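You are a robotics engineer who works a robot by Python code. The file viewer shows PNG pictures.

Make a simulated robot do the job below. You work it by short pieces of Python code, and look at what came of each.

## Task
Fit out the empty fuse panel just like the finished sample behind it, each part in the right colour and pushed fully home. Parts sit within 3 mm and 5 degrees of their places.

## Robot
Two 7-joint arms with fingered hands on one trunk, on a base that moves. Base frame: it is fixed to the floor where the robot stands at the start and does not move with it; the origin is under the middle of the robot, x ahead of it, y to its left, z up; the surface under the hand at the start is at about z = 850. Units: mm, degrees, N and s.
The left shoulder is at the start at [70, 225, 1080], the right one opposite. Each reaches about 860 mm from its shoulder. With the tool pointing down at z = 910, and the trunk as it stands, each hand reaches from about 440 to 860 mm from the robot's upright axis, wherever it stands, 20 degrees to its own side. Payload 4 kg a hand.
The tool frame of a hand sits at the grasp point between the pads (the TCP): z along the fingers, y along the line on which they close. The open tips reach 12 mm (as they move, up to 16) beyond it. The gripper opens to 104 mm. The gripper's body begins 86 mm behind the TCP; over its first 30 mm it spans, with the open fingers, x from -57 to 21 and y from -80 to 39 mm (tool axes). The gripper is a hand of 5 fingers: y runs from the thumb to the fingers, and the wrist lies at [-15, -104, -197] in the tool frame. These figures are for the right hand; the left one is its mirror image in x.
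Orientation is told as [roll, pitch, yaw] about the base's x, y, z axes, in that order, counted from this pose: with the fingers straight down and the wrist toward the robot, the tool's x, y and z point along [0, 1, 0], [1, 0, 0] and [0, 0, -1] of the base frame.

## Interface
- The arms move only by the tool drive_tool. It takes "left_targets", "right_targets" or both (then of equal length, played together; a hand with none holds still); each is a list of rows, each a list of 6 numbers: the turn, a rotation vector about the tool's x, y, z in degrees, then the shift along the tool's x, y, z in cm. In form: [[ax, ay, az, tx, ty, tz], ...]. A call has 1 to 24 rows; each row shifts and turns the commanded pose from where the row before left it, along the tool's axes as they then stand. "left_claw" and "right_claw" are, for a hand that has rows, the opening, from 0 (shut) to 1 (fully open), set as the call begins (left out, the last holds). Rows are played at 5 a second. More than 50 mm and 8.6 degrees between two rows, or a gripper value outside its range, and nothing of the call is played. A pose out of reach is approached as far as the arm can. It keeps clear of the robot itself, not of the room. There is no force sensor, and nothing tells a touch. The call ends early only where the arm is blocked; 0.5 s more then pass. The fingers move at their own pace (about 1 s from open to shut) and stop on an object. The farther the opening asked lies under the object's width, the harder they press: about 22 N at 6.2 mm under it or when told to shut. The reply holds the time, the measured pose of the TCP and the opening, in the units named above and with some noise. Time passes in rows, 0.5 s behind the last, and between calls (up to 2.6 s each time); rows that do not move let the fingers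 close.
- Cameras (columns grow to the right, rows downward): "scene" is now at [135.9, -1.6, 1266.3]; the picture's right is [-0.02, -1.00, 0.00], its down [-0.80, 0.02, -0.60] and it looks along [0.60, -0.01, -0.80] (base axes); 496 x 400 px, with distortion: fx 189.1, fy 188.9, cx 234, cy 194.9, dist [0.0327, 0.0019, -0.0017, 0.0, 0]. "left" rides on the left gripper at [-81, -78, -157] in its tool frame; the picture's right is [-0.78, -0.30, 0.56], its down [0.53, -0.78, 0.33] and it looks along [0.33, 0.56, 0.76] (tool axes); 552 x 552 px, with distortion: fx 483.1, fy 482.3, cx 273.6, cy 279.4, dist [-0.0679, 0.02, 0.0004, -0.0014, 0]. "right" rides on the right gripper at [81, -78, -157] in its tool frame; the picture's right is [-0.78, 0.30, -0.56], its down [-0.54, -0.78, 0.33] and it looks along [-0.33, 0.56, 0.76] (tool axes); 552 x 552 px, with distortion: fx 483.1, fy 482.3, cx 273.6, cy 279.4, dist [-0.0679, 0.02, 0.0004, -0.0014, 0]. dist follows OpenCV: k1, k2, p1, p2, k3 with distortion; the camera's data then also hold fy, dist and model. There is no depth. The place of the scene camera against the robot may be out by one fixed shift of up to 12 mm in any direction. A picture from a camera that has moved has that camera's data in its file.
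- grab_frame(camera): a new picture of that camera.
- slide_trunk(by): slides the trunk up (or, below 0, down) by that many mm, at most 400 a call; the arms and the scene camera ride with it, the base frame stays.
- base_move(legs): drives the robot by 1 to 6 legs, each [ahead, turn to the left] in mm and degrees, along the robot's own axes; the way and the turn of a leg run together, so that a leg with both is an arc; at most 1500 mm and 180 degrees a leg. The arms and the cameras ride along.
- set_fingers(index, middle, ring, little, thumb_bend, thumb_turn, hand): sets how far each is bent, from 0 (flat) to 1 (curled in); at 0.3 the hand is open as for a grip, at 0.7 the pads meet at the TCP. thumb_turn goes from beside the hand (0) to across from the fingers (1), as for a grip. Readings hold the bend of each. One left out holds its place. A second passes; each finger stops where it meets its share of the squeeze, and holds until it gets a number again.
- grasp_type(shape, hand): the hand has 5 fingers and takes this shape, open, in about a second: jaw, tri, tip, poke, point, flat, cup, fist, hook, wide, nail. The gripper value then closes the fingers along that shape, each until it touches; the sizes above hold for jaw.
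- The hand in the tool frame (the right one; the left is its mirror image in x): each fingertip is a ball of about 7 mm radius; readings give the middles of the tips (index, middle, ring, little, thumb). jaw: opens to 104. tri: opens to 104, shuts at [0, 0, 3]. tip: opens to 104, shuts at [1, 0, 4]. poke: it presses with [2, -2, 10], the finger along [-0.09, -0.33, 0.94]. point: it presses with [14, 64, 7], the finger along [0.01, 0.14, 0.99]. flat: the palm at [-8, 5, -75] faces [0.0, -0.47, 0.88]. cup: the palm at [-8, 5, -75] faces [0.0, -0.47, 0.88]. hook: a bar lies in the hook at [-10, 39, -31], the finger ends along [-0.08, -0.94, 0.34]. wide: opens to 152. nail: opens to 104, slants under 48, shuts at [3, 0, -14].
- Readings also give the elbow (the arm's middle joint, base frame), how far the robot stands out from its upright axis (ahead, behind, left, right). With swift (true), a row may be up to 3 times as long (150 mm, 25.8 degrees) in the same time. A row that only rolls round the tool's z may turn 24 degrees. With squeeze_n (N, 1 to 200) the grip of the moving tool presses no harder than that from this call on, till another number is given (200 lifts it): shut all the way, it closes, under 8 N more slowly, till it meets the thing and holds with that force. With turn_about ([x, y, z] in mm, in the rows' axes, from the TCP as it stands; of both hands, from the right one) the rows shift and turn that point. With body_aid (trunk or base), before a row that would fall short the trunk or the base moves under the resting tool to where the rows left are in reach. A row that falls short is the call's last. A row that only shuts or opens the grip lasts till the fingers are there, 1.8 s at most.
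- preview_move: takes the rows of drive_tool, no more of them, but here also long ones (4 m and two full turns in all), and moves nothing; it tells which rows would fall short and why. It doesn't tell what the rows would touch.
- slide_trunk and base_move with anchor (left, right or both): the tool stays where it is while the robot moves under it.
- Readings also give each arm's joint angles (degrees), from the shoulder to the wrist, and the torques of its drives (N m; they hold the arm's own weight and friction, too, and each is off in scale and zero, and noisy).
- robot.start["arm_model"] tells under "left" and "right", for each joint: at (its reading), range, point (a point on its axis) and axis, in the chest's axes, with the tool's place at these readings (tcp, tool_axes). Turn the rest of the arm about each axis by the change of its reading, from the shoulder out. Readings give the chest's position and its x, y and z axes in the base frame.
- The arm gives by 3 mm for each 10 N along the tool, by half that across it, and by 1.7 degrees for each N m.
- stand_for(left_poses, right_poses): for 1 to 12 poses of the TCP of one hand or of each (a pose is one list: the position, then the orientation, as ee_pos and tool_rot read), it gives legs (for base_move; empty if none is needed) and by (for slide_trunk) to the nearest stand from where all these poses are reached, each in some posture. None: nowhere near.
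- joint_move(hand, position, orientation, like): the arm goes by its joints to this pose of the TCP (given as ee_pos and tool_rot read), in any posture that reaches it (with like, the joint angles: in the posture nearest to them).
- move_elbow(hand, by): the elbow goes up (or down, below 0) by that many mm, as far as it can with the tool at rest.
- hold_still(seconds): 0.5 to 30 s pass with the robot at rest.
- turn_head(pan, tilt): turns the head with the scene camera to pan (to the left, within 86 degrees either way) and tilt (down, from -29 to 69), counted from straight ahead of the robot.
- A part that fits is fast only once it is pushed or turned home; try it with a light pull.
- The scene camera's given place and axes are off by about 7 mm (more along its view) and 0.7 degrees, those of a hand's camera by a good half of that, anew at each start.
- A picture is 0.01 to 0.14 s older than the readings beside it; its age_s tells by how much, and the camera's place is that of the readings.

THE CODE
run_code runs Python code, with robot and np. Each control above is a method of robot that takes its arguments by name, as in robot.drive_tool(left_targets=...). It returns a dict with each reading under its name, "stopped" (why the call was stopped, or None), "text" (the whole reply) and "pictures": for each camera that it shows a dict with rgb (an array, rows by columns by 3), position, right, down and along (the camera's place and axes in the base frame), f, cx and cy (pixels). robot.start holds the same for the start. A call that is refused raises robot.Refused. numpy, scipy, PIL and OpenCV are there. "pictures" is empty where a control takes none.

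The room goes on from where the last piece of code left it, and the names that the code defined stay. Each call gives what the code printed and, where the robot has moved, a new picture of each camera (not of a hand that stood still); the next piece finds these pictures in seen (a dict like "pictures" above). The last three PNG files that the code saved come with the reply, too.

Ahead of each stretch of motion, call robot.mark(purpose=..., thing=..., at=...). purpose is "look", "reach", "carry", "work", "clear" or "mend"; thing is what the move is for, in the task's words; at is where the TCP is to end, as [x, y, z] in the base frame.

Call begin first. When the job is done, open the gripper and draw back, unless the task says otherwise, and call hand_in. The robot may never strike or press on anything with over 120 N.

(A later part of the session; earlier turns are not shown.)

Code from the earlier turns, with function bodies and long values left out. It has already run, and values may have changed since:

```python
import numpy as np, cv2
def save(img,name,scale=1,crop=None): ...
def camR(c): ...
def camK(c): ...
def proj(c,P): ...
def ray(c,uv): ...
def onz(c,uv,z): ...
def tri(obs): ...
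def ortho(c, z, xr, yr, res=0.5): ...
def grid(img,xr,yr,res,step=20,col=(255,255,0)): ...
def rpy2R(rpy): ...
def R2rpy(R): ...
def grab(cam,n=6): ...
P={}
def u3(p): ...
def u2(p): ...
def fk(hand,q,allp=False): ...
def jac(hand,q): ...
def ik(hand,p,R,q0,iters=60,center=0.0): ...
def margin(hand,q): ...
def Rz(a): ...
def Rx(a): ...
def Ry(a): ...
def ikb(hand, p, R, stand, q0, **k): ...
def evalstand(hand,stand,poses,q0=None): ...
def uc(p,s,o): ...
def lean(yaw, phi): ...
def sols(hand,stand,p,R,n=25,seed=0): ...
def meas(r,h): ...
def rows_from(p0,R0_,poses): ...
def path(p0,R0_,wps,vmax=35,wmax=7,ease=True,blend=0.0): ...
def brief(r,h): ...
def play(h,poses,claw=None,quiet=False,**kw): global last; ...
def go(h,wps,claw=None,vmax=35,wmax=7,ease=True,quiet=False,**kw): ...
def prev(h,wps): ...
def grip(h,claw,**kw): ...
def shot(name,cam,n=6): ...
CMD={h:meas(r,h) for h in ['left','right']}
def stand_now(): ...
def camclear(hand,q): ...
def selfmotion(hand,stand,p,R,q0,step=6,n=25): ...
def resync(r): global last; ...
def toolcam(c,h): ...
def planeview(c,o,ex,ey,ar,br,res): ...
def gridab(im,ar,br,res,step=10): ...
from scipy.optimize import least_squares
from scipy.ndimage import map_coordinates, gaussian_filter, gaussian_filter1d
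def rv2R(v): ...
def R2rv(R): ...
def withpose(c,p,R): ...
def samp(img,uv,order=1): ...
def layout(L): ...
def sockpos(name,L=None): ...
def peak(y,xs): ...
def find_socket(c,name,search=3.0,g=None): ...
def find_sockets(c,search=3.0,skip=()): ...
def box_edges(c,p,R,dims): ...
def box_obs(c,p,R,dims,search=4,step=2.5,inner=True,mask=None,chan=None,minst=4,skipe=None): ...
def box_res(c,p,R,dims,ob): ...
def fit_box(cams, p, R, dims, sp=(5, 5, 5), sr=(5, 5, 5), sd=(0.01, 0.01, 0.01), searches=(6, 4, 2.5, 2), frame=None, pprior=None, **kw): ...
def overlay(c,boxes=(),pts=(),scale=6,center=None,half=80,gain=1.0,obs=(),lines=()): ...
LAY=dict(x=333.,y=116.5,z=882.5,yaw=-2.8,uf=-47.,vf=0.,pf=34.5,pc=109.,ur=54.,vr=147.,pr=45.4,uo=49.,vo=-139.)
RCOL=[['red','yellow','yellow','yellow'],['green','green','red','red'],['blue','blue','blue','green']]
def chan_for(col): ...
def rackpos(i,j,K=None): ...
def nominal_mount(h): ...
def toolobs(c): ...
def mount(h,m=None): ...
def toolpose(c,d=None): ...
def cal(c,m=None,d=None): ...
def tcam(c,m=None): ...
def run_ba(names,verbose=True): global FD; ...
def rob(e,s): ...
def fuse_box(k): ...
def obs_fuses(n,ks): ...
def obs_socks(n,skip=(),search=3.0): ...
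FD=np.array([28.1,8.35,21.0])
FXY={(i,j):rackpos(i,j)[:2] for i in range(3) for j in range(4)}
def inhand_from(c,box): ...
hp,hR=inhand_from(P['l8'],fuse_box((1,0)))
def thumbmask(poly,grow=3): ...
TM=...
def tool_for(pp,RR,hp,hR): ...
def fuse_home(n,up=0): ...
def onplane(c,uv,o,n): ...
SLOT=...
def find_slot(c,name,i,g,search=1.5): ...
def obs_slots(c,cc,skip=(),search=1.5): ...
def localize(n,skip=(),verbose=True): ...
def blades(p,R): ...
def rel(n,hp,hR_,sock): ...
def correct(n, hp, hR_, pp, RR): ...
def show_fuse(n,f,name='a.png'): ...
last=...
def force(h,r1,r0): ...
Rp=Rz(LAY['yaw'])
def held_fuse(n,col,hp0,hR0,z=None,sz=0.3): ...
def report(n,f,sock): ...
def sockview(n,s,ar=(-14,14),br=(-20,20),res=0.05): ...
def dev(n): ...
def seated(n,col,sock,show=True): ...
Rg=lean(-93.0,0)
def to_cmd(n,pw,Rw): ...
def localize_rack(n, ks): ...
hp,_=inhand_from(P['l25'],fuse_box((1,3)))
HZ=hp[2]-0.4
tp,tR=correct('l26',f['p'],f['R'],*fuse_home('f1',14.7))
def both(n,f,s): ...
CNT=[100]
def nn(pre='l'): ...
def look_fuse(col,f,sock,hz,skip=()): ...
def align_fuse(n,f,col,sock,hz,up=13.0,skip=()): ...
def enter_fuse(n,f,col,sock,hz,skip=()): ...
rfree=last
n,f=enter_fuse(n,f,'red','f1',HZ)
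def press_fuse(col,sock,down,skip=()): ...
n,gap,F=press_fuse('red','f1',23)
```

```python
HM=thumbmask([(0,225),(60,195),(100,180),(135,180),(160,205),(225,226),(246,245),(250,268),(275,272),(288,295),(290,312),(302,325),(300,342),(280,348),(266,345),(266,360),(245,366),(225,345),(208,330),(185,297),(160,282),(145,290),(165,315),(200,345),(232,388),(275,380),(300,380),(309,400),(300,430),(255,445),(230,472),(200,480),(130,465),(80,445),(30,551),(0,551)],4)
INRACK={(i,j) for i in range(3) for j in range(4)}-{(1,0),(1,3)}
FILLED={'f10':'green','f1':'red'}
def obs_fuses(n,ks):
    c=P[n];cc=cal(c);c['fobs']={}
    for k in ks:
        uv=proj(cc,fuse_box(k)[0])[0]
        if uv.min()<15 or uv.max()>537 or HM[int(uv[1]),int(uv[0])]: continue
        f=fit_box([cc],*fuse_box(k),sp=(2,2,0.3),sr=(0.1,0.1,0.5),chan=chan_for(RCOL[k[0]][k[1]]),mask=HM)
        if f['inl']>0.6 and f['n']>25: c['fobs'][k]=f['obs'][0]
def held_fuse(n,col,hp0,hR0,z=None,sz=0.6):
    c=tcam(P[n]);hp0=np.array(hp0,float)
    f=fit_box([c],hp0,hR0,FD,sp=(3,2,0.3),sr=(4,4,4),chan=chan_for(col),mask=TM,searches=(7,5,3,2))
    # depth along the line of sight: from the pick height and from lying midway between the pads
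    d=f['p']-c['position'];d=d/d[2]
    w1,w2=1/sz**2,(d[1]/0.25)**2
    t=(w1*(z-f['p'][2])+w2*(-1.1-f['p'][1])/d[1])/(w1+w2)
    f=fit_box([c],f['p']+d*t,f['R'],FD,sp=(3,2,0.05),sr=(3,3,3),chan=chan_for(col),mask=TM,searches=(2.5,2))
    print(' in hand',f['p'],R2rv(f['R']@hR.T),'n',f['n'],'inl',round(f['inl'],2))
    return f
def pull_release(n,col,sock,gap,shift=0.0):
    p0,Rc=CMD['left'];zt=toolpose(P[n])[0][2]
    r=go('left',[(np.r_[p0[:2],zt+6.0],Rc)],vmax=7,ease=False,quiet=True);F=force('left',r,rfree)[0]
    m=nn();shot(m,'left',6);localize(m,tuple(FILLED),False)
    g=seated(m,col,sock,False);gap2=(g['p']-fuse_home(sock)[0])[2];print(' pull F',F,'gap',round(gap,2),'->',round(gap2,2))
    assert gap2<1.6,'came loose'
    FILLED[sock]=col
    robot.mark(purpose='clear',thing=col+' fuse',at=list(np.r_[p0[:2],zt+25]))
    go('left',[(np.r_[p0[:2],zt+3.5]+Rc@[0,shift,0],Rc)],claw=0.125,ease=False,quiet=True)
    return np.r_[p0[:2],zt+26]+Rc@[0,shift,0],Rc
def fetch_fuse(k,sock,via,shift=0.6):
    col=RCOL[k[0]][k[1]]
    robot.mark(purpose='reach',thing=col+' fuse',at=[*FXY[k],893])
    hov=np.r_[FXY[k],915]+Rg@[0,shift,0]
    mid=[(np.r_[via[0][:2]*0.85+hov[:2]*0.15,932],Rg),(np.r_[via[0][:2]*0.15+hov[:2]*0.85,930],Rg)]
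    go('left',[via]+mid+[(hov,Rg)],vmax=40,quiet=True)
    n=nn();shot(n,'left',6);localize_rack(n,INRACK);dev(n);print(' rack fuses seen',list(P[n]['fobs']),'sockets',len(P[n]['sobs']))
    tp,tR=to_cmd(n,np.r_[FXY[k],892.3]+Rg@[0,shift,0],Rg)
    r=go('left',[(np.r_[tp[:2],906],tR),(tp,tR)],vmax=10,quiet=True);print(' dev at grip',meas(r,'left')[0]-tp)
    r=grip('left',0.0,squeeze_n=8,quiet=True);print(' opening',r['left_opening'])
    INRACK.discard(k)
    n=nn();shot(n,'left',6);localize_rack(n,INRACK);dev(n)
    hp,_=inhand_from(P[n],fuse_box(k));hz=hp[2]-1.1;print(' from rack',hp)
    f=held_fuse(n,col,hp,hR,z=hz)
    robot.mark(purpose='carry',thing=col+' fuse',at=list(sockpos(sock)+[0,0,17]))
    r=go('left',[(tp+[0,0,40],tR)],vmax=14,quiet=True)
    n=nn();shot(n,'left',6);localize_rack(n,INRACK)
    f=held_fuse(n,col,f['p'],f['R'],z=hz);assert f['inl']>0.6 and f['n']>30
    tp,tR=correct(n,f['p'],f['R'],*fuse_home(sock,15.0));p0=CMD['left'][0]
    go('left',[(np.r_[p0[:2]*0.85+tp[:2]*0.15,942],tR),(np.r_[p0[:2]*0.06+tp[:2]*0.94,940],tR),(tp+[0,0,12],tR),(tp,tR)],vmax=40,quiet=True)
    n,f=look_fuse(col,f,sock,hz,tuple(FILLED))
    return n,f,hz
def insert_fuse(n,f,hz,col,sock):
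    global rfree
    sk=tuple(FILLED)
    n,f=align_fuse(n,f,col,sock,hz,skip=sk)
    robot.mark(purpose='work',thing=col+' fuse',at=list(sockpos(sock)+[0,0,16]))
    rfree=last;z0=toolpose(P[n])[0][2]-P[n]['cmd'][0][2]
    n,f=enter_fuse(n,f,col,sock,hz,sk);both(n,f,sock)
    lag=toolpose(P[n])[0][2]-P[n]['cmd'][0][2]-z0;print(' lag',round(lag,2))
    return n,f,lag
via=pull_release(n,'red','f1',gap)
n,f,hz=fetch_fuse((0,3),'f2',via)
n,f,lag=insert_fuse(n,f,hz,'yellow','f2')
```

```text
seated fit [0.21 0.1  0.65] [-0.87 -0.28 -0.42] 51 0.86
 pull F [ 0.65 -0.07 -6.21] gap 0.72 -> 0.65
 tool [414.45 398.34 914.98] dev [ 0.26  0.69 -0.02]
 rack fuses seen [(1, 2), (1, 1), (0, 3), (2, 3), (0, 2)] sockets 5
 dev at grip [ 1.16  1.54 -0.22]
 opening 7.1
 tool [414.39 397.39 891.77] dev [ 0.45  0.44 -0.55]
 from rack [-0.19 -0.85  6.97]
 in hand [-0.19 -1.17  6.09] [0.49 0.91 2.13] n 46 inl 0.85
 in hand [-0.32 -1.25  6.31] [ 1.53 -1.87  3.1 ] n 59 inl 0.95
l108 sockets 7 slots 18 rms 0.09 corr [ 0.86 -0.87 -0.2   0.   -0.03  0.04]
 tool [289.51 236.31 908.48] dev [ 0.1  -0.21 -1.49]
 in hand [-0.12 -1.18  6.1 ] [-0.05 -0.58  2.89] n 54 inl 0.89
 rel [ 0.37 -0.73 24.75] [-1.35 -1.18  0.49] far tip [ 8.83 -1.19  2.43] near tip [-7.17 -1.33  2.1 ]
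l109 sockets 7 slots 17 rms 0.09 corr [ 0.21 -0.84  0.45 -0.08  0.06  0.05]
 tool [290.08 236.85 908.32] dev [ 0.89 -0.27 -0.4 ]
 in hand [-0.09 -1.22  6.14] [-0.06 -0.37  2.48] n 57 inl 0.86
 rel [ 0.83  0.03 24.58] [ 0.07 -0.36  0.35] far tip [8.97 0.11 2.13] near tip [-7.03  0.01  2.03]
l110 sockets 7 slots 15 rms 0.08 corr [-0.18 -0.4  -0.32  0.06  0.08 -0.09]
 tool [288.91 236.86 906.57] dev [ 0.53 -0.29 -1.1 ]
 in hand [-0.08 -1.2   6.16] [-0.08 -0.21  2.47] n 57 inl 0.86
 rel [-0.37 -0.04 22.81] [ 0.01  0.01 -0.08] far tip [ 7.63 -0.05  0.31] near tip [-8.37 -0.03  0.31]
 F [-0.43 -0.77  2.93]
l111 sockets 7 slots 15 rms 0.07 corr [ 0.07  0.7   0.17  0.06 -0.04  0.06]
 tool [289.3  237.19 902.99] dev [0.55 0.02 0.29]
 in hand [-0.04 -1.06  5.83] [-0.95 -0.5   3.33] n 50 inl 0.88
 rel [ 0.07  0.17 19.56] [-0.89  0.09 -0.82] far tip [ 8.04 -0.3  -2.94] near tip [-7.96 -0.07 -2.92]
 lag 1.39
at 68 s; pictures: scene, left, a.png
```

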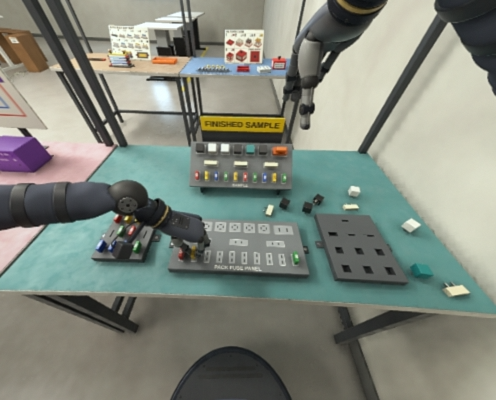

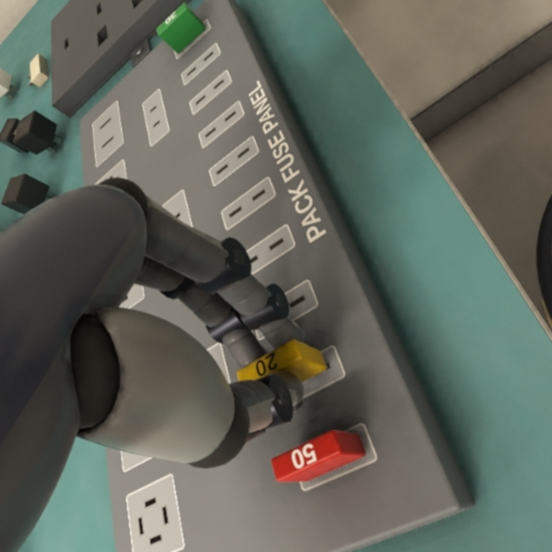

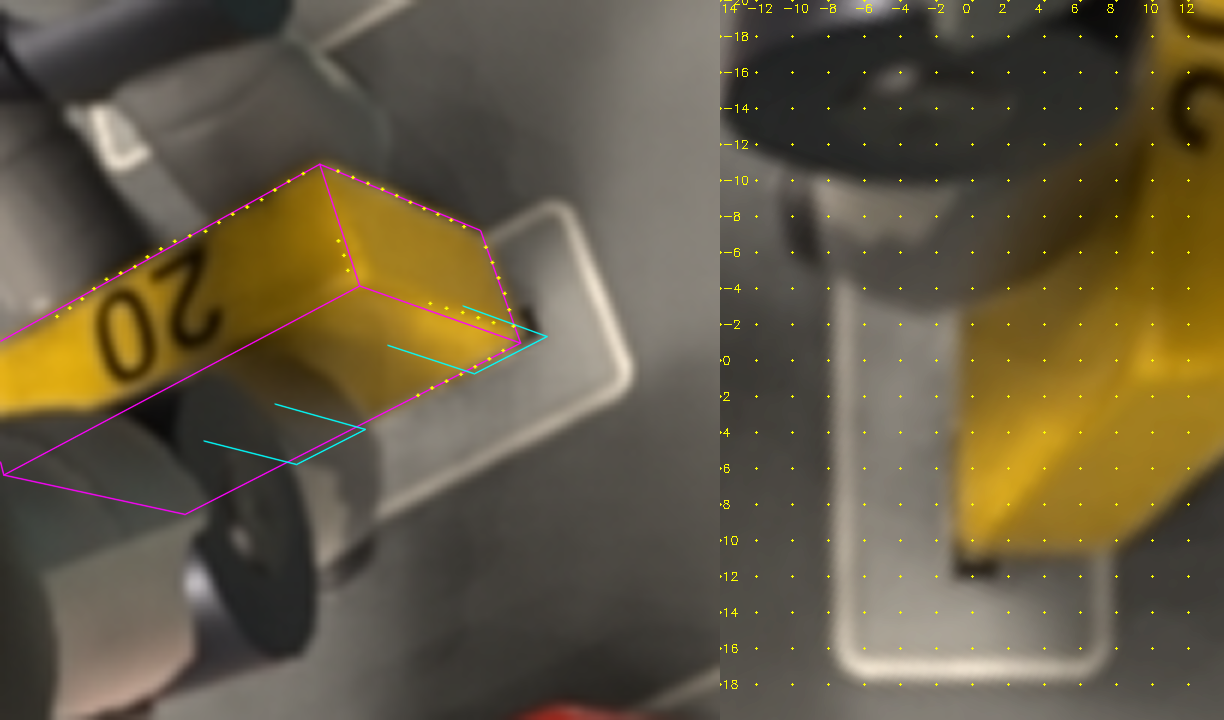

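```python
OL=r'''
MASK={'left':None,'right':None}
def obs_lines(c,cc,maxd=330,search=1.2,mask=None):
    img=c['rgb'];g=img.mean(2);R=Rz(LAY['yaw']);Pt=[];U=[];N=[];D=[];res=0.15
    for name,s in layout(LAY).items():
        o=sockpos(name);v=o-cc['position'];dist=np.linalg.norm(v)
        if dist>maxd or v@cc['along']<0.7*dist: continue
        for ax in (0,1):
            for sg in (1,-1):
                h=s[2+ax]/2+EOUT[name[0]][ax];ho=s[3-ax]/2-2.5
                nrm=R[:,ax]*sg;tan=R[:,1-ax]
                b=np.linspace(-ho,ho,int(ho)+1);a=np.arange(-search-3,search+2.01,res)
                base=o+nrm*h+b[:,None]*tan
                uv=proj(cc,(base[:,None,:]+a[None,:,None]*nrm).reshape(-1,3)).reshape(len(b),len(a),2)
                t2=proj(cc,base+tan)-proj(cc,base);t2/=np.linalg.norm(t2,axis=1,keepdims=True);n2=np.c_[-t2[:,1],t2[:,0]]
                pxmm=np.abs(((uv[:,-1]-uv[:,0])*n2).sum(1))/(a[-1]-a[0])
                if pxmm.mean()<1.0: continue
                pr=samp(g,uv);col=samp(img,uv)
                gr=-gaussian_filter1d(pr,0.3/res,axis=1,order=1)/res;m=np.where(np.abs(a)<=search)[0]
                for k in range(len(b)):
                    q=uv[k]
                    if q.min()<2 or q[:,0].max()>g.shape[1]-3 or q[:,1].max()>g.shape[0]-3: continue
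                    if mask is not None and mask[q[::6,1].astype(int),q[::6,0].astype(int)].any(): continue
                    pk,st=peak(gr[k][m],a[m])
                    if pk is None: continue
                    ins=np.interp(pk-2.3,a,pr[k]);rid=pr[k][(a>pk-1.3)&(a<pk)].max();out=np.interp(pk+1.3,a,pr[k])
                    sat=(col[k].max(1)-col[k].min(1))/col[k].max(1).clip(1)
                    if not(rid>1.04*ins and ins>1.1*out and out>0.35*ins and sat.max()<0.3): continue
                    Pt.append(base[k]);U.append(proj(cc,base[k]+nrm*pk)[0]);N.append(n2[k]);D.append((name,ax,sg,pk))
    return np.array(Pt).reshape(-1,3),np.array(U).reshape(-1,2),np.array(N).reshape(-1,2),D
def localize(n,skip=(),verbose=True,lines=True,mask='auto',extra=None):
    c=P[n];c['corr']=np.zeros(6)
    if isinstance(mask,str): mask=MASK[c['cam']]
    sg=np.array([.5,.5,.5,.08,.08,.08]);p0,R0_=toolobs(c);t,Rm=mount(c['cam'])
    for search in (3.0,1.5):
        cc=cal(c);so={k:v['uv'] for k,v in find_sockets(cc,search,skip).items() if v['ok']};sl=obs_slots(c,cc,skip,search)
        Pt=np.array([sockpos(k) for k in so]+[sockpos(k[0])+Rz(LAY['yaw'])@(np.r_[SLOT[k[0][0]][k[1]][:2],0.25]+[0.1,0,0]) for k in sl]).reshape(-1,3)
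        U=np.array(list(so.values())+[v['uv'] for v in sl.values()]).reshape(-1,2)
        LP,LU,LN,D=obs_lines(c,cc,search=2.0 if search>2 else 1.0,mask=mask) if lines else (np.zeros((0,3)),)*4
        if len(U)+len(LP)==0: print('no features',n);return cal(c)
        def f(x,raw=False):
            R=rv2R(x[3:])@R0_;k=withpose(c,p0+x[:3]+R@t,R@Rm)
            e=(proj(k,Pt)-U).ravel() if len(U) else np.zeros(0)
            e2=((proj(k,LP)-LU)*LN).sum(1) if len(LP) else np.zeros(0)
            s=0.4 if search<2 else 1.5
            return (e,e2) if raw else np.r_[rob(e,s)/0.2,rob(e2,s)/0.5,x/sg]
        sol=least_squares(f,c['corr']);c['corr']=sol.x
    c['sobs']=so;c['slobs']={k:v['uv'] for k,v in sl.items()};e,e2=f(sol.x,True)
    c['sd']=np.sqrt(np.diag(np.linalg.inv(sol.jac.T@sol.jac)))
    if verbose: print(n,'sock',len(so),'slots',len(sl),'rms',round(float(np.sqrt(np.mean(e**2))),2) if len(e) else '-','lines',len(e2),round(float(np.median(np.abs(e2))),2) if len(e2) else '-','corr',sol.x)
    return cal(c)
'''
EOUT={'f':[0.5,0.4],'c':[0.4,0.4],'r':[0.4,0.4],'o':[0.5,0.5]}
old_localize=localize
exec(OL);MASK['left']=HM
import collections
acc=collections.defaultdict(list)
for k in ['l10','l11','l17','l23','l24','l27','l111']:
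    D=obs_lines(P[k],cal(P[k]),mask=HM)[3]
    for name,ax,sg,pk in D: acc[name[0],ax,sg].append(pk)
for k in sorted(acc): print(k,len(acc[k]),np.median(acc[k]).round(2),np.std(acc[k]).round(2))
for t_ in 'fcro':
    for ax in (0,1):
        if acc[t_,ax,1] and acc[t_,ax,-1]: EOUT[t_][ax]+=(np.median(acc[t_,ax,1])+np.median(acc[t_,ax,-1]))/2
print(EOUT)
for k in ['l108','l109','l110','l111']: localize(k,tuple(FILLED));dev(k)
n,gap,F=press_fuse('yellow','f2',21.5,tuple(FILLED))
```

```text
('c', 0, -1) 51 -0.1 0.04
('c', 0, 1) 38 -0.17 0.06
('c', 1, -1) 13 -0.08 0.13
('c', 1, 1) 9 -0.13 0.03
('f', 0, -1) 178 0.23 0.05
('f', 0, 1) 99 0.24 0.08
('f', 1, -1) 327 -0.02 0.12
('f', 1, 1) 304 -0.06 0.14
('o', 0, -1) 25 0.18 0.06
('o', 0, 1) 34 -0.06 0.12
('o', 1, 1) 1 0.12 0.0
('r', 0, -1) 52 -0.03 0.07
('r', 0, 1) 40 -0.19 0.11
('r', 1, -1) 25 -0.0 0.03
('r', 1, 1) 30 -0.19 0.02
{'f': [np.float64(0.7342602224282672), np.float64(0.3577313477493001)], 'c': [np.float64(0.2669659121287799), np.float64(0.29533182020765514)], 'r': [np.float64(0.2865081150601906), np.float64(0.30509315101502626)], 'o': [np.float64(0.5627443998692889), 0.5]}
l108 sock 7 slots 18 rms 0.1 lines 191 0.12 corr [ 0.88 -0.81 -0.19 -0.   -0.02  0.03]
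 tool [289.53 236.37 908.49] dev [ 0.13 -0.15 -1.48]
l109 sock 7 slots 17 rms 0.1 lines 205 0.11 corr [ 0.22 -0.78  0.46 -0.09  0.06  0.04]
 tool [290.09 236.9  908.32] dev [ 0.9  -0.22 -0.4 ]
l110 sock 7 slots 15 rms 0.09 lines 189 0.1 corr [-0.22 -0.35 -0.29  0.06  0.06 -0.08]
 tool [288.88 236.91 906.6 ] dev [ 0.5  -0.23 -1.07]
l111 sock 7 slots 15 rms 0.08 lines 186 0.11 corr [ 0.07  0.77  0.19  0.06 -0.05  0.05]
 tool [289.3  237.25 903.02] dev [0.54 0.09 0.31]
 F [-5.06  1.74 27.27] open 6.6
l112 sock 7 slots 15 rms 0.08 lines 168 0.11 corr [ 0.23 -0.35 -0.23  0.03  0.01  0.07]
 tool [287.87 236.38 892.57] dev [-0.89 -0.78 11.36]
 seated fit [ 0.01 -0.02  1.4 ] [ 0.46 -0.54 -0.32] 50 0.8
 in hand [ 1.32 -1.73  3.06]
at 69 s; pictures: scene, left, a.png
```

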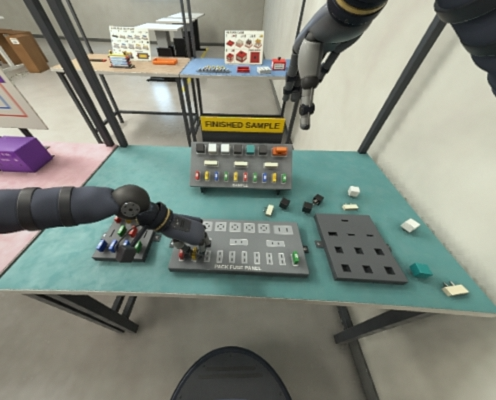

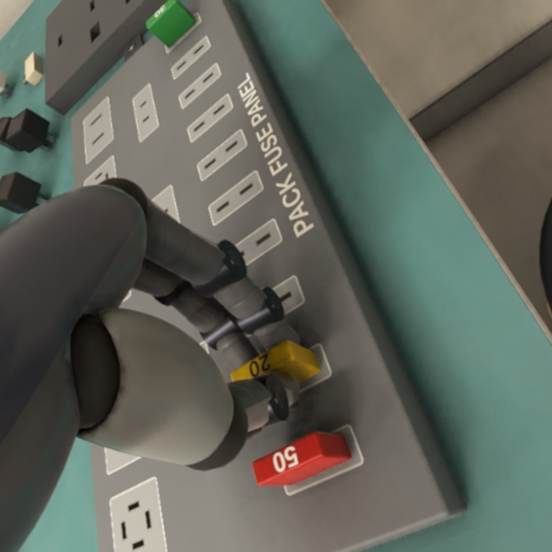

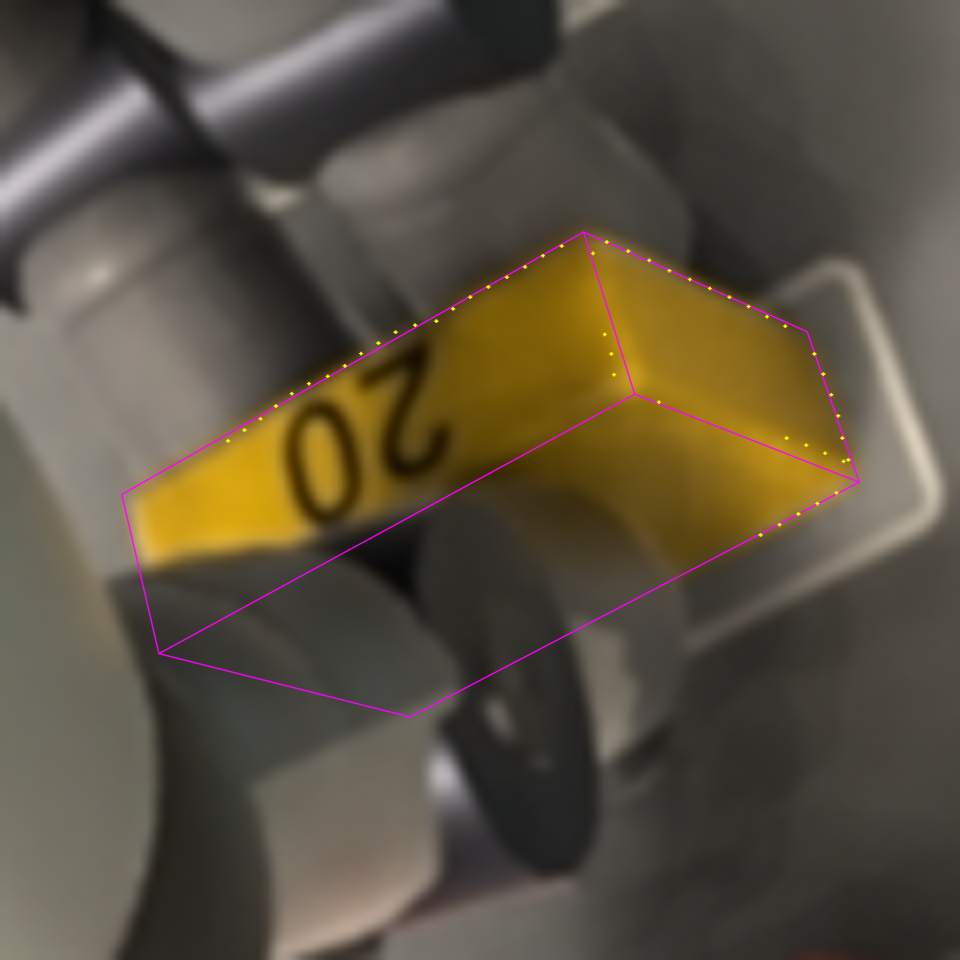

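```python
def check_seat(n,sock,col,mask=None):
    cc=cal(P[n]);p,R=fuse_home(sock)
    g=fit_box([cc],p,R,FD,sp=(0.15,0.15,4),sr=(1,1,0.7),chan=chan_for(col),mask=mask)
    return ((g['p']-p)@Rp).round(2),R2rv(g['R']@R.T).round(1),g['n'],round(g['inl'],2)
print(check_seat(n,'f1','red'),check_seat(n,'f10','green'))
n,gap,F=press_fuse('yellow','f2',3,tuple(FILLED))
```

```text
(array([0.24, 0.18, 0.73]), array([ 0.1,  0.8, -0.3]), 124, 0.9) (array([-0.01, -0.  ,  0.87]), array([-0.2, -0. ,  0. ]), 50, 0.68)
 F [-5.48  3.16 31.77] open 6.7
l113 sock 7 slots 15 rms 0.08 lines 170 0.12 corr [ 0.35  0.23 -0.34  0.08  0.03  0.03]
 tool [287.87 236.11 891.84] dev [-0.88 -1.06 13.63]
 seated fit [ 0.01 -0.01  1.39] [ 0.35 -0.19 -0.45] 52 0.92
 in hand [ 1.32 -2.02  2.34]
at 70 s; pictures: scene, a.png
```

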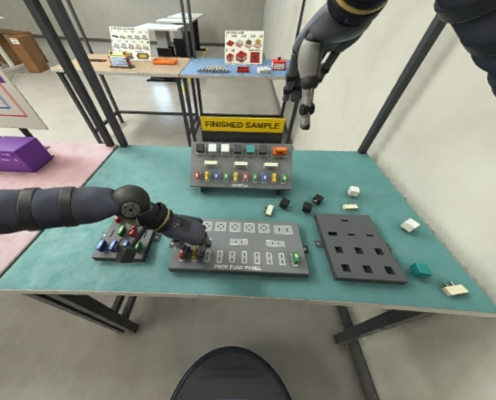

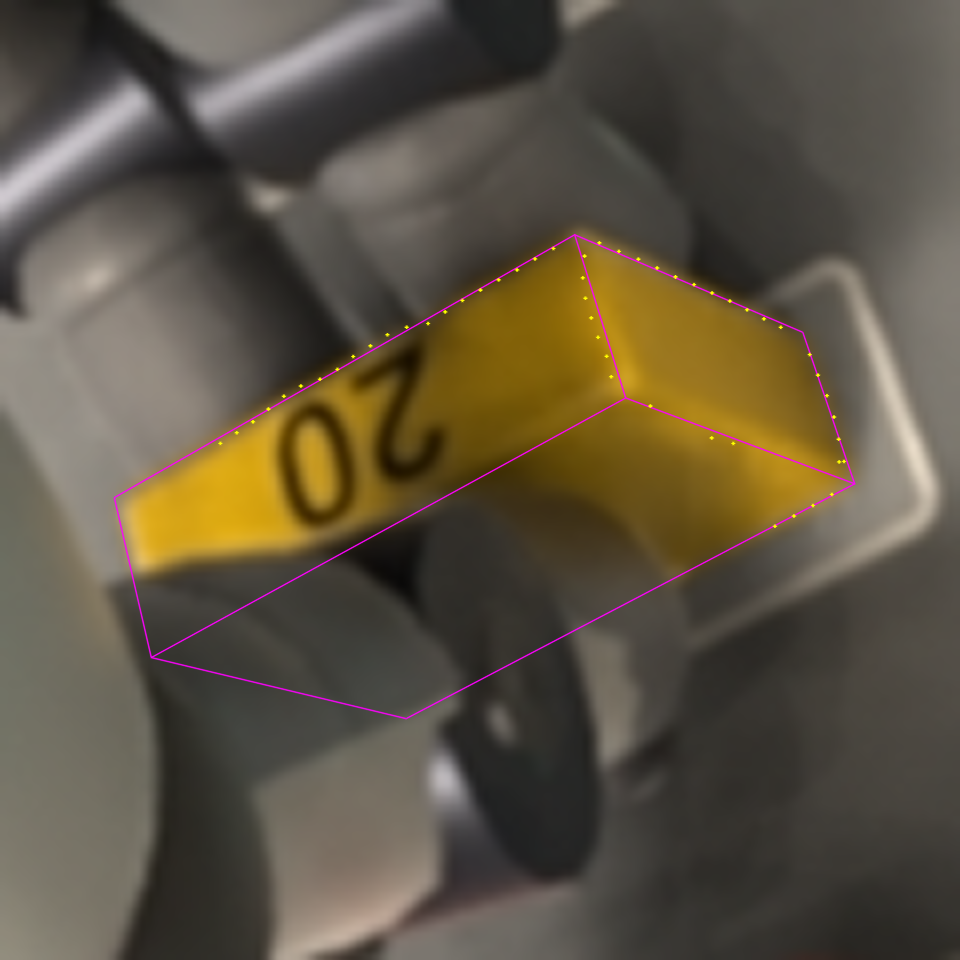

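```python
def pull_release(n,col,sock,gap,shift=0.0):
    p0,Rc=CMD['left'];zt=toolpose(P[n])[0][2]
    r=go('left',[(np.r_[p0[:2],zt+6.0],Rc)],vmax=7,ease=False,quiet=True);F=force('left',r,rfree)[0]
    m=nn();shot(m,'left',6);localize(m,tuple(FILLED),False)
    g=seated(m,col,sock,False);gap2=(g['p']-fuse_home(sock)[0])[2];print(' pull F',F,'gap',round(gap,2),'->',round(gap2,2))
    assert gap2<1.9 and gap2<gap+0.6,'came loose'
    FILLED[sock]=col
    robot.mark(purpose='clear',thing=col+' fuse',at=list(np.r_[p0[:2],zt+25]))
    go('left',[(np.r_[p0[:2],zt+3.5]+Rc@[0,shift,0],Rc)],claw=0.125,ease=False,quiet=True)
    return np.r_[p0[:2],zt+26]+Rc@[0,shift,0],Rc
def align_fuse(n,f,col,sock,hz,up=13.2,skip=()):
    for it in range(3):
        if f['err']<0.6: break
        tp,tR=correct(n,f['p'],f['R'],*fuse_home(sock,up))
        go('left',[(tp,tR)],vmax=6,wmax=4,quiet=True)
        n,f=look_fuse(col,f,sock,hz,skip)
        if f['err']<0.9: break
    return n,f
def enter_fuse(n,f,col,sock,hz,skip=()):
    tp,tR=correct(n,f['p'],f['R'],*fuse_home(sock,12+min(f['tipz'],1.2)))
    r0=last;h=min(f['tipz'],1.2)
    r=play('left',[(tp,tR)]+[(tp+[0,0,-d],tR) for d in np.array([.3,.65,1])*(h+4.2)],quiet=True);print(' F',force('left',r,r0)[0])
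    return look_fuse(col,f,sock,hz,skip)
via=pull_release(n,'yellow','f2',gap)
n,f,hz=fetch_fuse((2,0),'f3',via,shift=-0.8)
n,f,lag=insert_fuse(n,f,hz,'blue','f3')
print(check_seat(n,'f1','red'),check_seat(n,'f2','yellow'))
```

```text
seated fit [0.3  0.23 1.23] [-0.69  0.26 -0.67] 46 0.87
 pull F [-1.96 -1.31 -3.27] gap 1.39 -> 1.23
 tool [320.19 506.91 913.2 ] dev [ 0.22  0.38 -1.8 ]
 rack fuses seen [(2, 0), (2, 3), (2, 2)] sockets 6
 dev at grip [1.06 0.36 0.  ]
 opening 4.9
 tool [320.07 506.26 893.42] dev [ 0.33  0.12 -0.68]
 from rack [-0.13  0.56  8.61]
 in hand [-0.2  -1.15  7.48] [-4.99 -1.37 -0.44] n 42 inl 0.86
 in hand [-0.22 -1.1   7.52] [-3.01  0.17 -0.5 ] n 41 inl 0.98
l118 sock 5 slots 16 rms 0.07 lines 222 0.09 corr [-0.28  0.03 -0.45 -0.01  0.01  0.01]
 tool [285.81 201.28 910.57] dev [-0.95 -0.11 -0.96]
 in hand [-0.03 -1.08  7.43] [-3.19  0.85 -0.1 ] n 48 inl 0.94
 rel [-1.47 -0.5  25.61] [-0.37 -0.54 -0.58] far tip [ 6.74 -0.73  3.19] near tip [-9.26 -0.56  3.04]
l119 sock 5 slots 16 rms 0.07 lines 229 0.09 corr [ 0.31  0.34  0.13  0.04 -0.04 -0.04]
 tool [288.49 201.87 908.44] dev [ 0.15  0.12 -1.2 ]
 in hand [-0.   -1.06  7.44] [-2.41  0.5   0.94] n 44 inl 0.86
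 rel [ 1.12  0.29 23.47] [ 0.86  0.34 -1.09] far tip [8.99 0.47 0.93] near tip [-7.01  0.78  1.03]
l120 sock 5 slots 16 rms 0.08 lines 224 0.09 corr [-0.29  0.03 -0.35 -0.    0.01 -0.11]
 tool [287.43 202.06 909.14] dev [ 0.24  0.42 -0.77]
 in hand [-0.02 -1.13  7.61] [-0.95 -0.53  1.34] n 45 inl 0.89
 rel [ 0.08  0.38 23.99] [ 1.43  0.81 -0.21] far tip [7.76 0.91 1.39] near tip [-8.24  0.97  1.62]
l121 sock 5 slots 17 rms 0.1 lines 218 0.1 corr [ 0.68  0.21 -0.32  0.01 -0.06  0.02]
 tool [287.15 201.79 908.71] dev [ 0.15  0.33 -0.98]
 in hand [-0.02 -1.12  7.57] [-0.93 -0.67  1.53] n 44 inl 0.86
 rel [-0.1  -0.11 23.56] [ 0.03  0.34 -0.38] far tip [ 7.76 -0.15  1.01] near tip [-8.24 -0.05  1.11]
 F [-1.28  1.44  5.75]
l122 sock 5 slots 16 rms 0.08 lines 215 0.1 corr [ 0.38 -0.1   0.11  0.01 -0.05 -0.01]
 tool [287.3  201.81 904.83] dev [0.23 0.24 0.37]
 in hand [ 0.21 -1.05  7.49] [-0.89 -1.55  3.33] n 47 inl 0.81
 rel [ 0.34 -0.15 19.77] [ 0.05  0.7  -1.7 ] far tip [ 8.06 -0.36 -2.83] near tip [-7.93  0.11 -2.64]
 lag 1.34
(array([0.01, 0.09, 1.67]), array([-0. ,  0.6,  0.1]), 38, 0.97) (array([0.17, 0.25, 0.95]), array([-0.1,  0.6, -0.1]), 123, 0.89)
at 82 s; pictures: scene, right, left, a.png
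```

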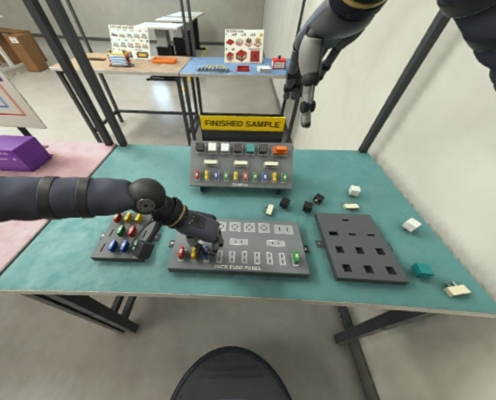

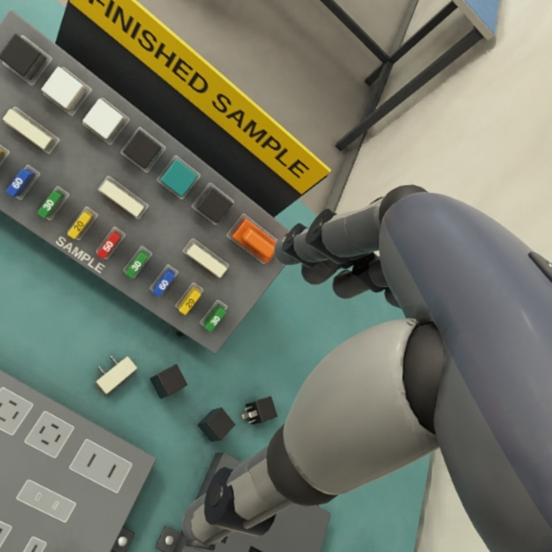

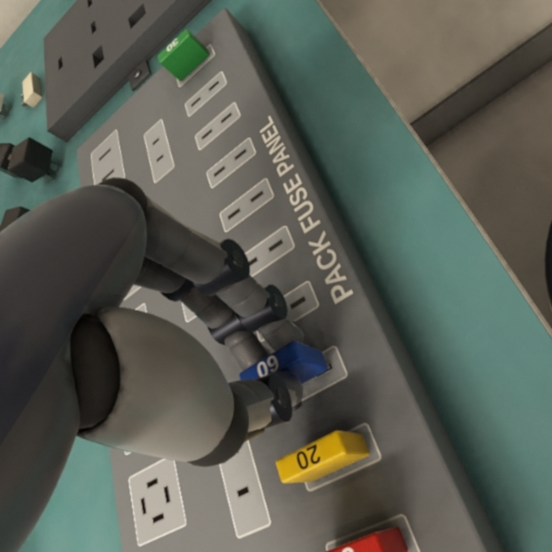

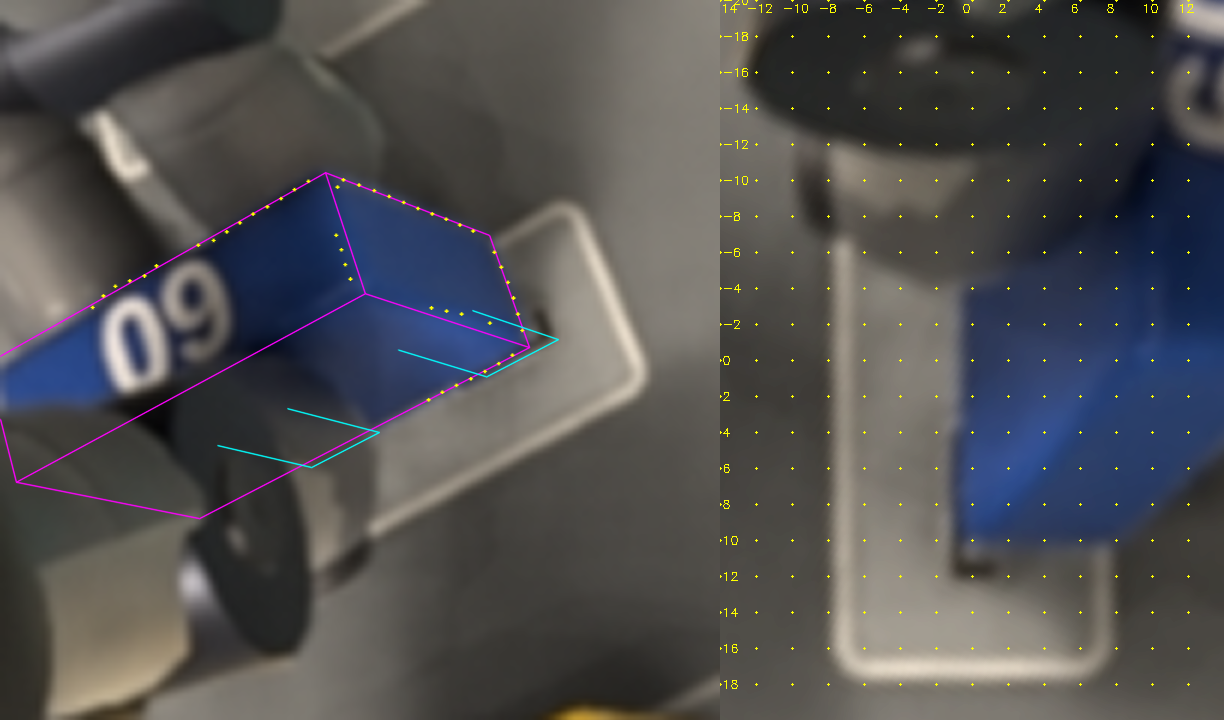

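```python
DEVM={'left':np.array([0.25,0.05,-0.95])}
def correct(n,hp,hR_,pp,RR,w=0.5):
    c=P[n];pt,Rt_=toolpose(c);pw,Rw=tool_for(pp,RR,hp,hR_);d=pt-c['cmd'][0]
    if c['cam'] in DEVM: d=w*d+(1-w)*DEVM[c['cam']]
    return pw-d,(Rw@Rt_.T)@c['cmd'][1]
def finish_fuse(n,f,lag,col,sock,shift=0.0):
    assert lag<2.4 and f['tipz']<-1.8,'not entered'
    n,gap,F=press_fuse(col,sock,12+f['tipz']+13.0,tuple(FILLED))
    if gap>1.55 or F[2]<22:
        g0=gap;n,gap,F=press_fuse(col,sock,3,tuple(FILLED))
    assert gap<1.8,'not home'
    return pull_release(n,col,sock,gap,shift)
via=finish_fuse(n,f,lag,'blue','f3')
n,f,hz=fetch_fuse((2,3),'f4',via)
n,f,lag=insert_fuse(n,f,hz,'green','f4')
print(check_seat(n,'f3','blue'))
```

```text
F [-2.07  2.61 27.36] open 3.6
l123 sock 5 slots 16 rms 0.06 lines 203 0.07 corr [ 0.01  0.38  0.51 -0.08  0.04 -0.01]
 tool [287.88 200.72 894.04] dev [ 0.81 -0.85 11.85]
 seated fit [-0.09 -0.11  1.19] [ 0.69  0.15 -0.12] 44 0.86
 in hand [-0.82 -2.26  4.73]
 seated fit [ 0.   -0.05  0.68] [-0.24  0.1  -0.45] 47 0.85
 pull F [-0.9   0.49 -2.3 ] gap 1.19 -> 0.68
 tool [315.71 403.83 913.48] dev [ 1.39  0.65 -1.52]
 rack fuses seen [(1, 2), (2, 3), (0, 2), (2, 2)] sockets 7
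 dev at grip [ 0.67 -0.52 -1.52]
 opening 6.7
 tool [313.86 402.66 892.89] dev [ 0.93  0.15 -0.93]
 from rack [ 0.41 -1.13  8.09]
 in hand [ 0.39 -0.91  6.43] [ 1.24  0.35 -0.86] n 43 inl 0.91
 in hand [ 0.4  -0.8   6.14] [ 1.05  0.05 -1.6 ] n 44 inl 0.91
l128 sock 2 slots 12 rms 0.06 lines 204 0.09 corr [ 0.79 -0.32  0.13 -0.01 -0.06 -0.05]
 tool [285.7  168.13 909.45] dev [ 1.12  0.67 -0.91]
 in hand [ 0.57 -0.79  6.14] [ 0.51  0.37 -1.19] n 42 inl 0.95
 rel [ 0.82  0.61 25.7 ] [-0.53  0.01 -0.4 ] far tip [8.82 0.35 3.2 ] near tip [-7.18  0.46  3.2 ]
l129 sock 2 slots 11 rms 0.06 lines 201 0.09 corr [ 0.3  -0.12 -0.88  0.   -0.    0.04]
 tool [284.8  167.8  907.27] dev [ 0.64  0.66 -1.14]
 in hand [ 0.62 -0.8   6.16] [ 0.32  0.53 -1.19] n 41 inl 0.98
 rel [-0.    0.29 23.5 ] [-0.32 -0.17 -0.46] far tip [8.06 0.1  1.02] near tip [-7.94  0.23  0.97]
 F [-0.28  1.75  4.08]
l130 sock 3 slots 12 rms 0.06 lines 216 0.11 corr [-0.22 -0.43  0.38 -0.   -0.02  0.03]
 tool [284.94 167.19 902.95] dev [ 0.57  0.08 -0.19]
 in hand [ 0.78 -0.76  6.07] [ 1.02 -0.17 -0.41] n 44 inl 0.91
 rel [ 0.32 -0.29 19.28] [ 0.91  0.51 -0.74] far tip [ 8.12 -0.04 -3.29] near tip [-7.88  0.17 -3.15]
 lag 0.94
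(array([0.14, 0.06, 0.09]), array([-0.1,  0.8, -0.2]), 124, 0.9)
at 95 s; pictures: scene, left, a.png
```

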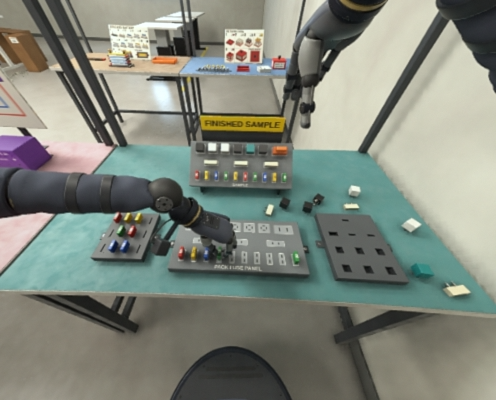

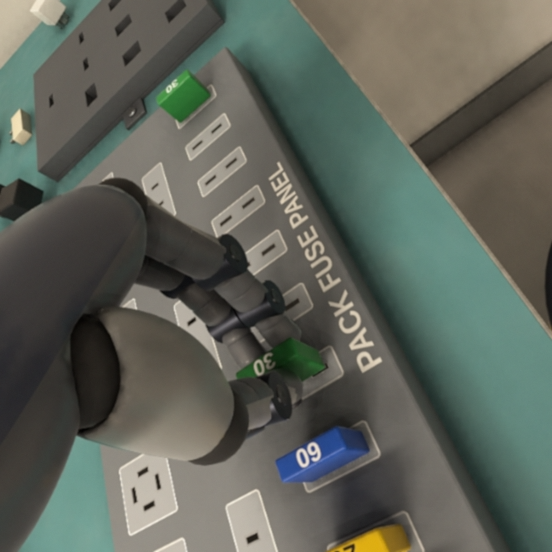

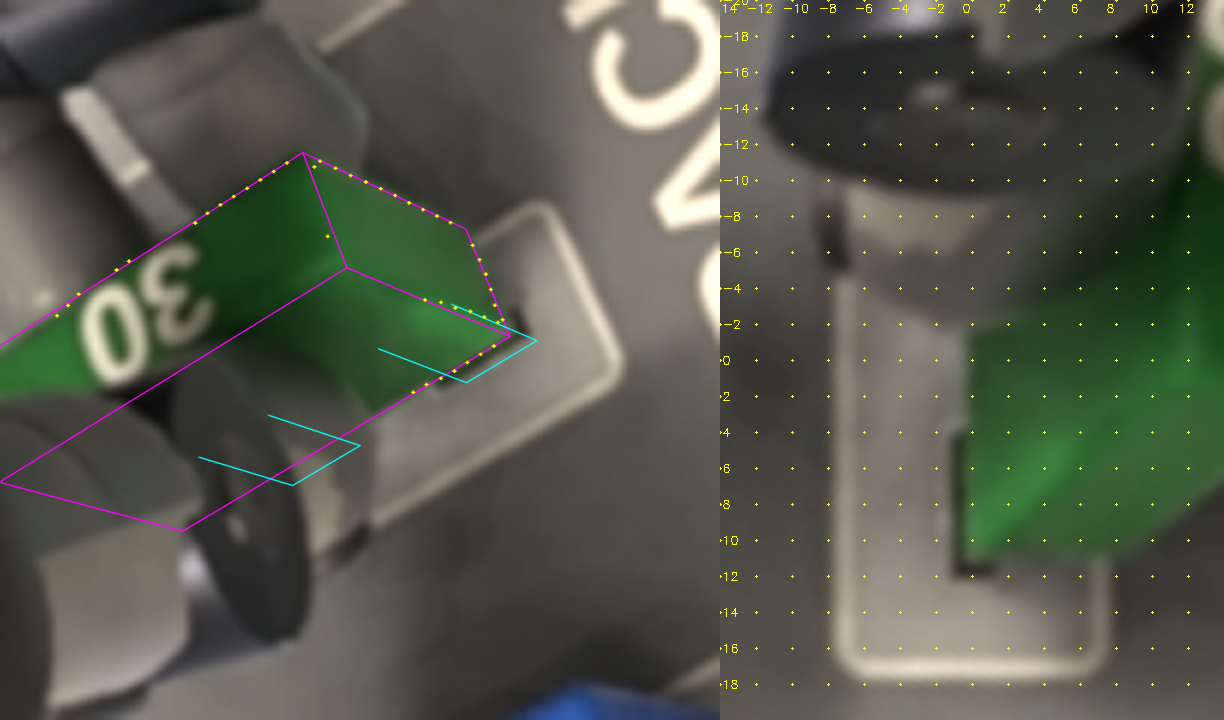

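```python
DEVM={'left':np.array([0.5,0.2,-1.0])}
via=finish_fuse(n,f,lag,'green','f4')
n,f,hz=fetch_fuse((0,2),'f5',via)
n,f,lag=insert_fuse(n,f,hz,'yellow','f5')
print(check_seat(n,'f4','green'))
```

```text
F [-2.35  3.95 27.83] open 7.1
l131 sock 3 slots 12 rms 0.06 lines 197 0.11 corr [ 0.41 -0.74 -0.75 -0.   -0.04  0.05]
 tool [284.88 167.09 893.21] dev [ 0.51 -0.02 11.84]
 seated fit [0.11 0.05 1.51] [-0.01 -0.1  -0.25] 38 0.97
 in hand [ 0.57 -1.23  3.56]
 seated fit [0.23 0.12 1.32] [-0.65 -0.44 -0.52] 40 0.88
 pull F [ 0.21  2.1  -2.89] gap 1.51 -> 1.32
 tool [416.55 433.06 913.98] dev [ 0.58  1.38 -1.02]
 rack fuses seen [(0, 1), (1, 2), (1, 1), (0, 2), (2, 2)] sockets 4
 dev at grip [ 0.42 -0.9  -1.22]
 opening 6.3
 tool [415.58 430.54 892.77] dev [ 0.2   0.25 -0.55]
 from rack [ 0.29 -1.73  7.97]
 in hand [ 0.72 -1.4   7.75] [ 1.33 -0.12  2.92] n 44 inl 0.93
 in hand [ 0.15 -1.09  6.77] [ 3.47 -1.03  1.08] n 58 inl 0.93
l136 sock 2 slots 7 rms 0.08 lines 181 0.1 corr [-0.04  0.35 -0.32  0.04 -0.06  0.06]
 tool [283.59 131.36 908.4 ] dev [ 0.57 -0.85 -2.34]
 in hand [ 0.64 -1.23  7.23] [ 2.57 -1.4   0.77] n 53 inl 0.75
 rel [ 0.91 -1.06 23.52] [-0.9   0.42  0.17] far tip [ 8.74 -1.39  0.97] near tip [-7.26 -1.44  1.09]
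l137 sock 2 slots 7 rms 0.07 lines 180 0.11 corr [-0.03  0.06 -0.12 -0.02  0.   -0.  ]
 tool [282.92 132.41 908.18] dev [ 0.79 -0.27 -2.08]
 in hand [ 0.71 -1.25  7.28] [ 1.84 -0.48  0.65] n 50 inl 0.74
 rel [ 0.33  0.04 23.27] [-1.09 -1.06  0.34] far tip [ 8.75 -0.34  0.92] near tip [-7.25 -0.44  0.63]
 F [-0.65  0.02  3.41]
l138 sock 2 slots 7 rms 0.09 lines 172 0.11 corr [-0.3  -0.33 -0.14 -0.03  0.04  0.02]
 tool [282.51 131.97 904.56] dev [ 0.44 -0.32 -0.21]
 in hand [ 0.91 -1.16  7.07] [1.74 0.03 1.71] n 48 inl 0.77
 rel [ 0.01 -0.34 19.87] [ 0.22 -0.5  -1.24] far tip [ 8.21 -0.43 -2.56] near tip [-7.79 -0.08 -2.7 ]
 lag 1.87
(array([0.19, 0.12, 0.56]), array([-0. ,  0.7, -0.2]), 124, 0.83)
at 108 s; pictures: scene, left, a.png
```

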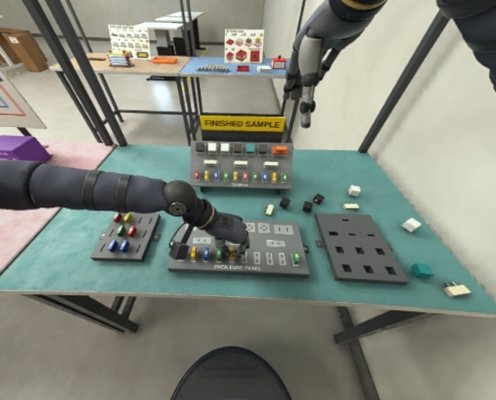

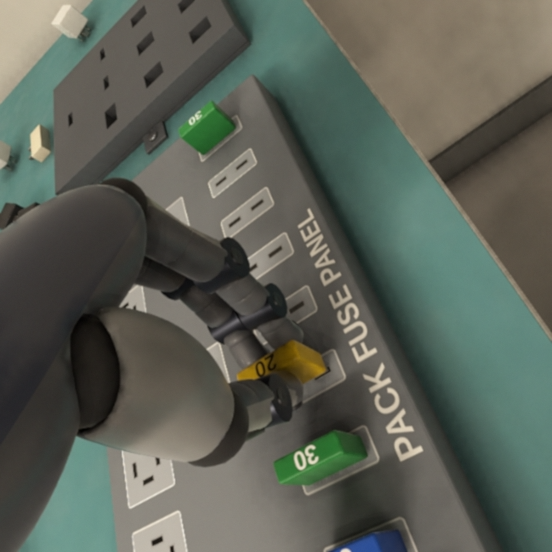

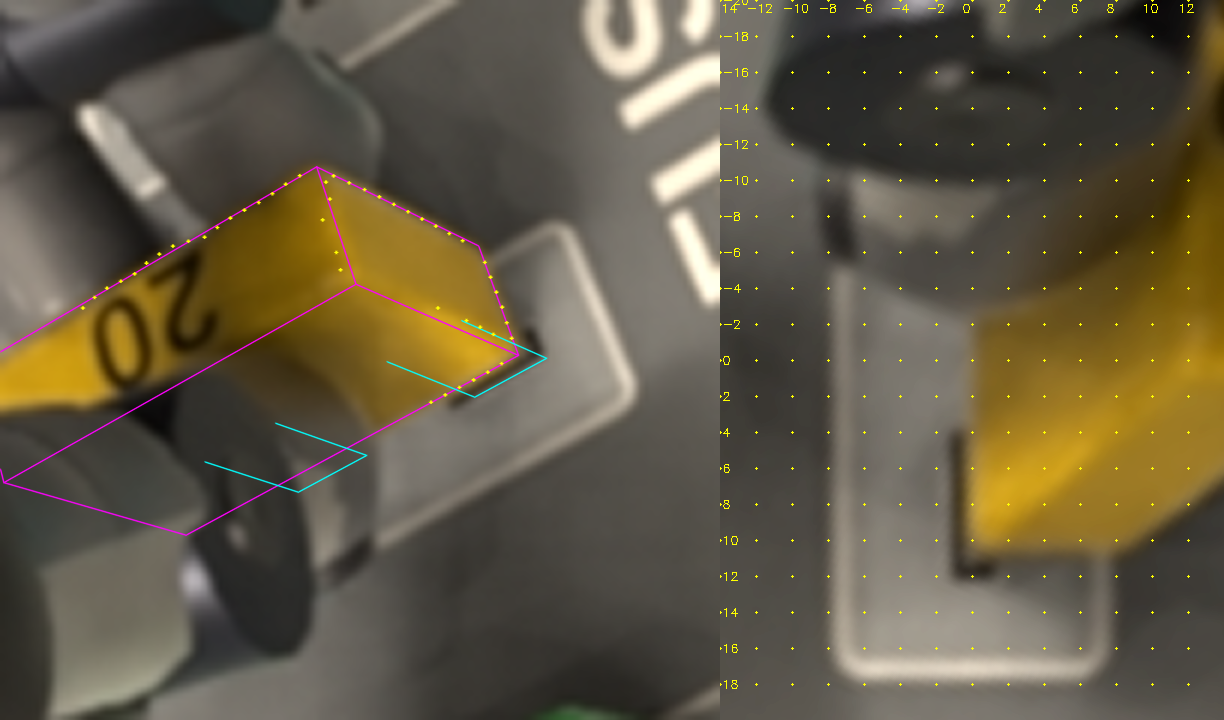

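```python
DEVM={'left':np.array([0.5,-0.2,-1.6])}
via=finish_fuse(n,f,lag,'yellow','f5')
n,f,hz=fetch_fuse((1,2),'f6',via)
n,f,lag=insert_fuse(n,f,hz,'red','f6')
print(check_seat(n,'f5','yellow'))
```

```text
F [-2.01  4.17 25.18] open 5.6
l139 sock 2 slots 7 rms 0.08 lines 161 0.12 corr [ 0.35 -0.48  0.32 -0.08 -0.02  0.03]
 tool [282.67 132.12 893.63] dev [ 0.6  -0.17 11.23]
 seated fit [0.09 0.05 0.61] [-0.52  0.4  -0.44] 55 0.82
 in hand [ 0.81 -1.36  4.86]
 seated fit [0.11 0.05 0.59] [-0.85 -0.03 -0.51] 50 0.76
 pull F [ 3.44 -1.26 -5.56] gap 0.61 -> 0.59
 tool [366.79 435.7  914.75] dev [ 0.68  1.3  -0.25]
 rack fuses seen [(0, 1), (1, 2), (2, 1), (1, 1), (2, 2)] sockets 6
 dev at grip [-0.33  1.7  -0.35]
 opening 5.0
 tool [365.8  434.2  891.62] dev [ 0.37  1.1  -0.92]
 from rack [ 0.28 -0.81  6.83]
 in hand [ 0.06 -1.04  5.67] [ 1.25 -0.47  1.7 ] n 47 inl 0.89
 in hand [ 0.49 -1.25  6.18] [ 1.07 -0.84  3.27] n 50 inl 0.98
l144 sock 1 slots 7 rms 0.08 lines 167 0.12 corr [-0.81  0.01  0.49  0.    0.03 -0.08]
 tool [278.92  97.6  908.21] dev [-1.48  0.71 -2.63]
 in hand [ 0.7  -1.3   6.25] [0.85 0.7  2.59] n 50 inl 0.88
 rel [-1.99  0.4  24.34] [-0.15 -1.1   0.85] far tip [6.44 0.46 2.  ] near tip [-9.56  0.22  1.69]
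l145 sock 1 slots 8 rms 0.13 lines 169 0.14 corr [ 0.84  0.18  0.12 -0.05  0.03  0.05]
 tool [280.56  97.27 908.08] dev [-0.92  0.44 -1.64]
 in hand [ 0.72 -1.27  6.21] [0.74 0.15 3.1 ] n 48 inl 0.88
 rel [-0.39  0.12 24.26] [-0.28  0.21 -0.49] far tip [ 7.52 -0.06  1.73] near tip [-8.48  0.08  1.79]
 F [-0.76  1.34  4.43]
l146 sock 1 slots 7 rms 0.11 lines 165 0.12 corr [-0.11  0.01  0.4  -0.02 -0.01 -0.03]
 tool [280.67  96.42 902.98] dev [-0.47 -0.56 -0.79]
 in hand [ 0.98 -1.24  6.15] [1.6  0.21 4.51] n 47 inl 0.83
 rel [ 0.02 -0.69 19.21] [ 1.    0.17 -1.45] far tip [ 7.95 -0.49 -3.31] near tip [-8.04 -0.09 -3.26]
 lag 0.84
(array([0.14, 0.15, 0.11]), array([-0. ,  0.3, -0. ]), 123, 0.98)
at 122 s; pictures: scene, left, a.png
```

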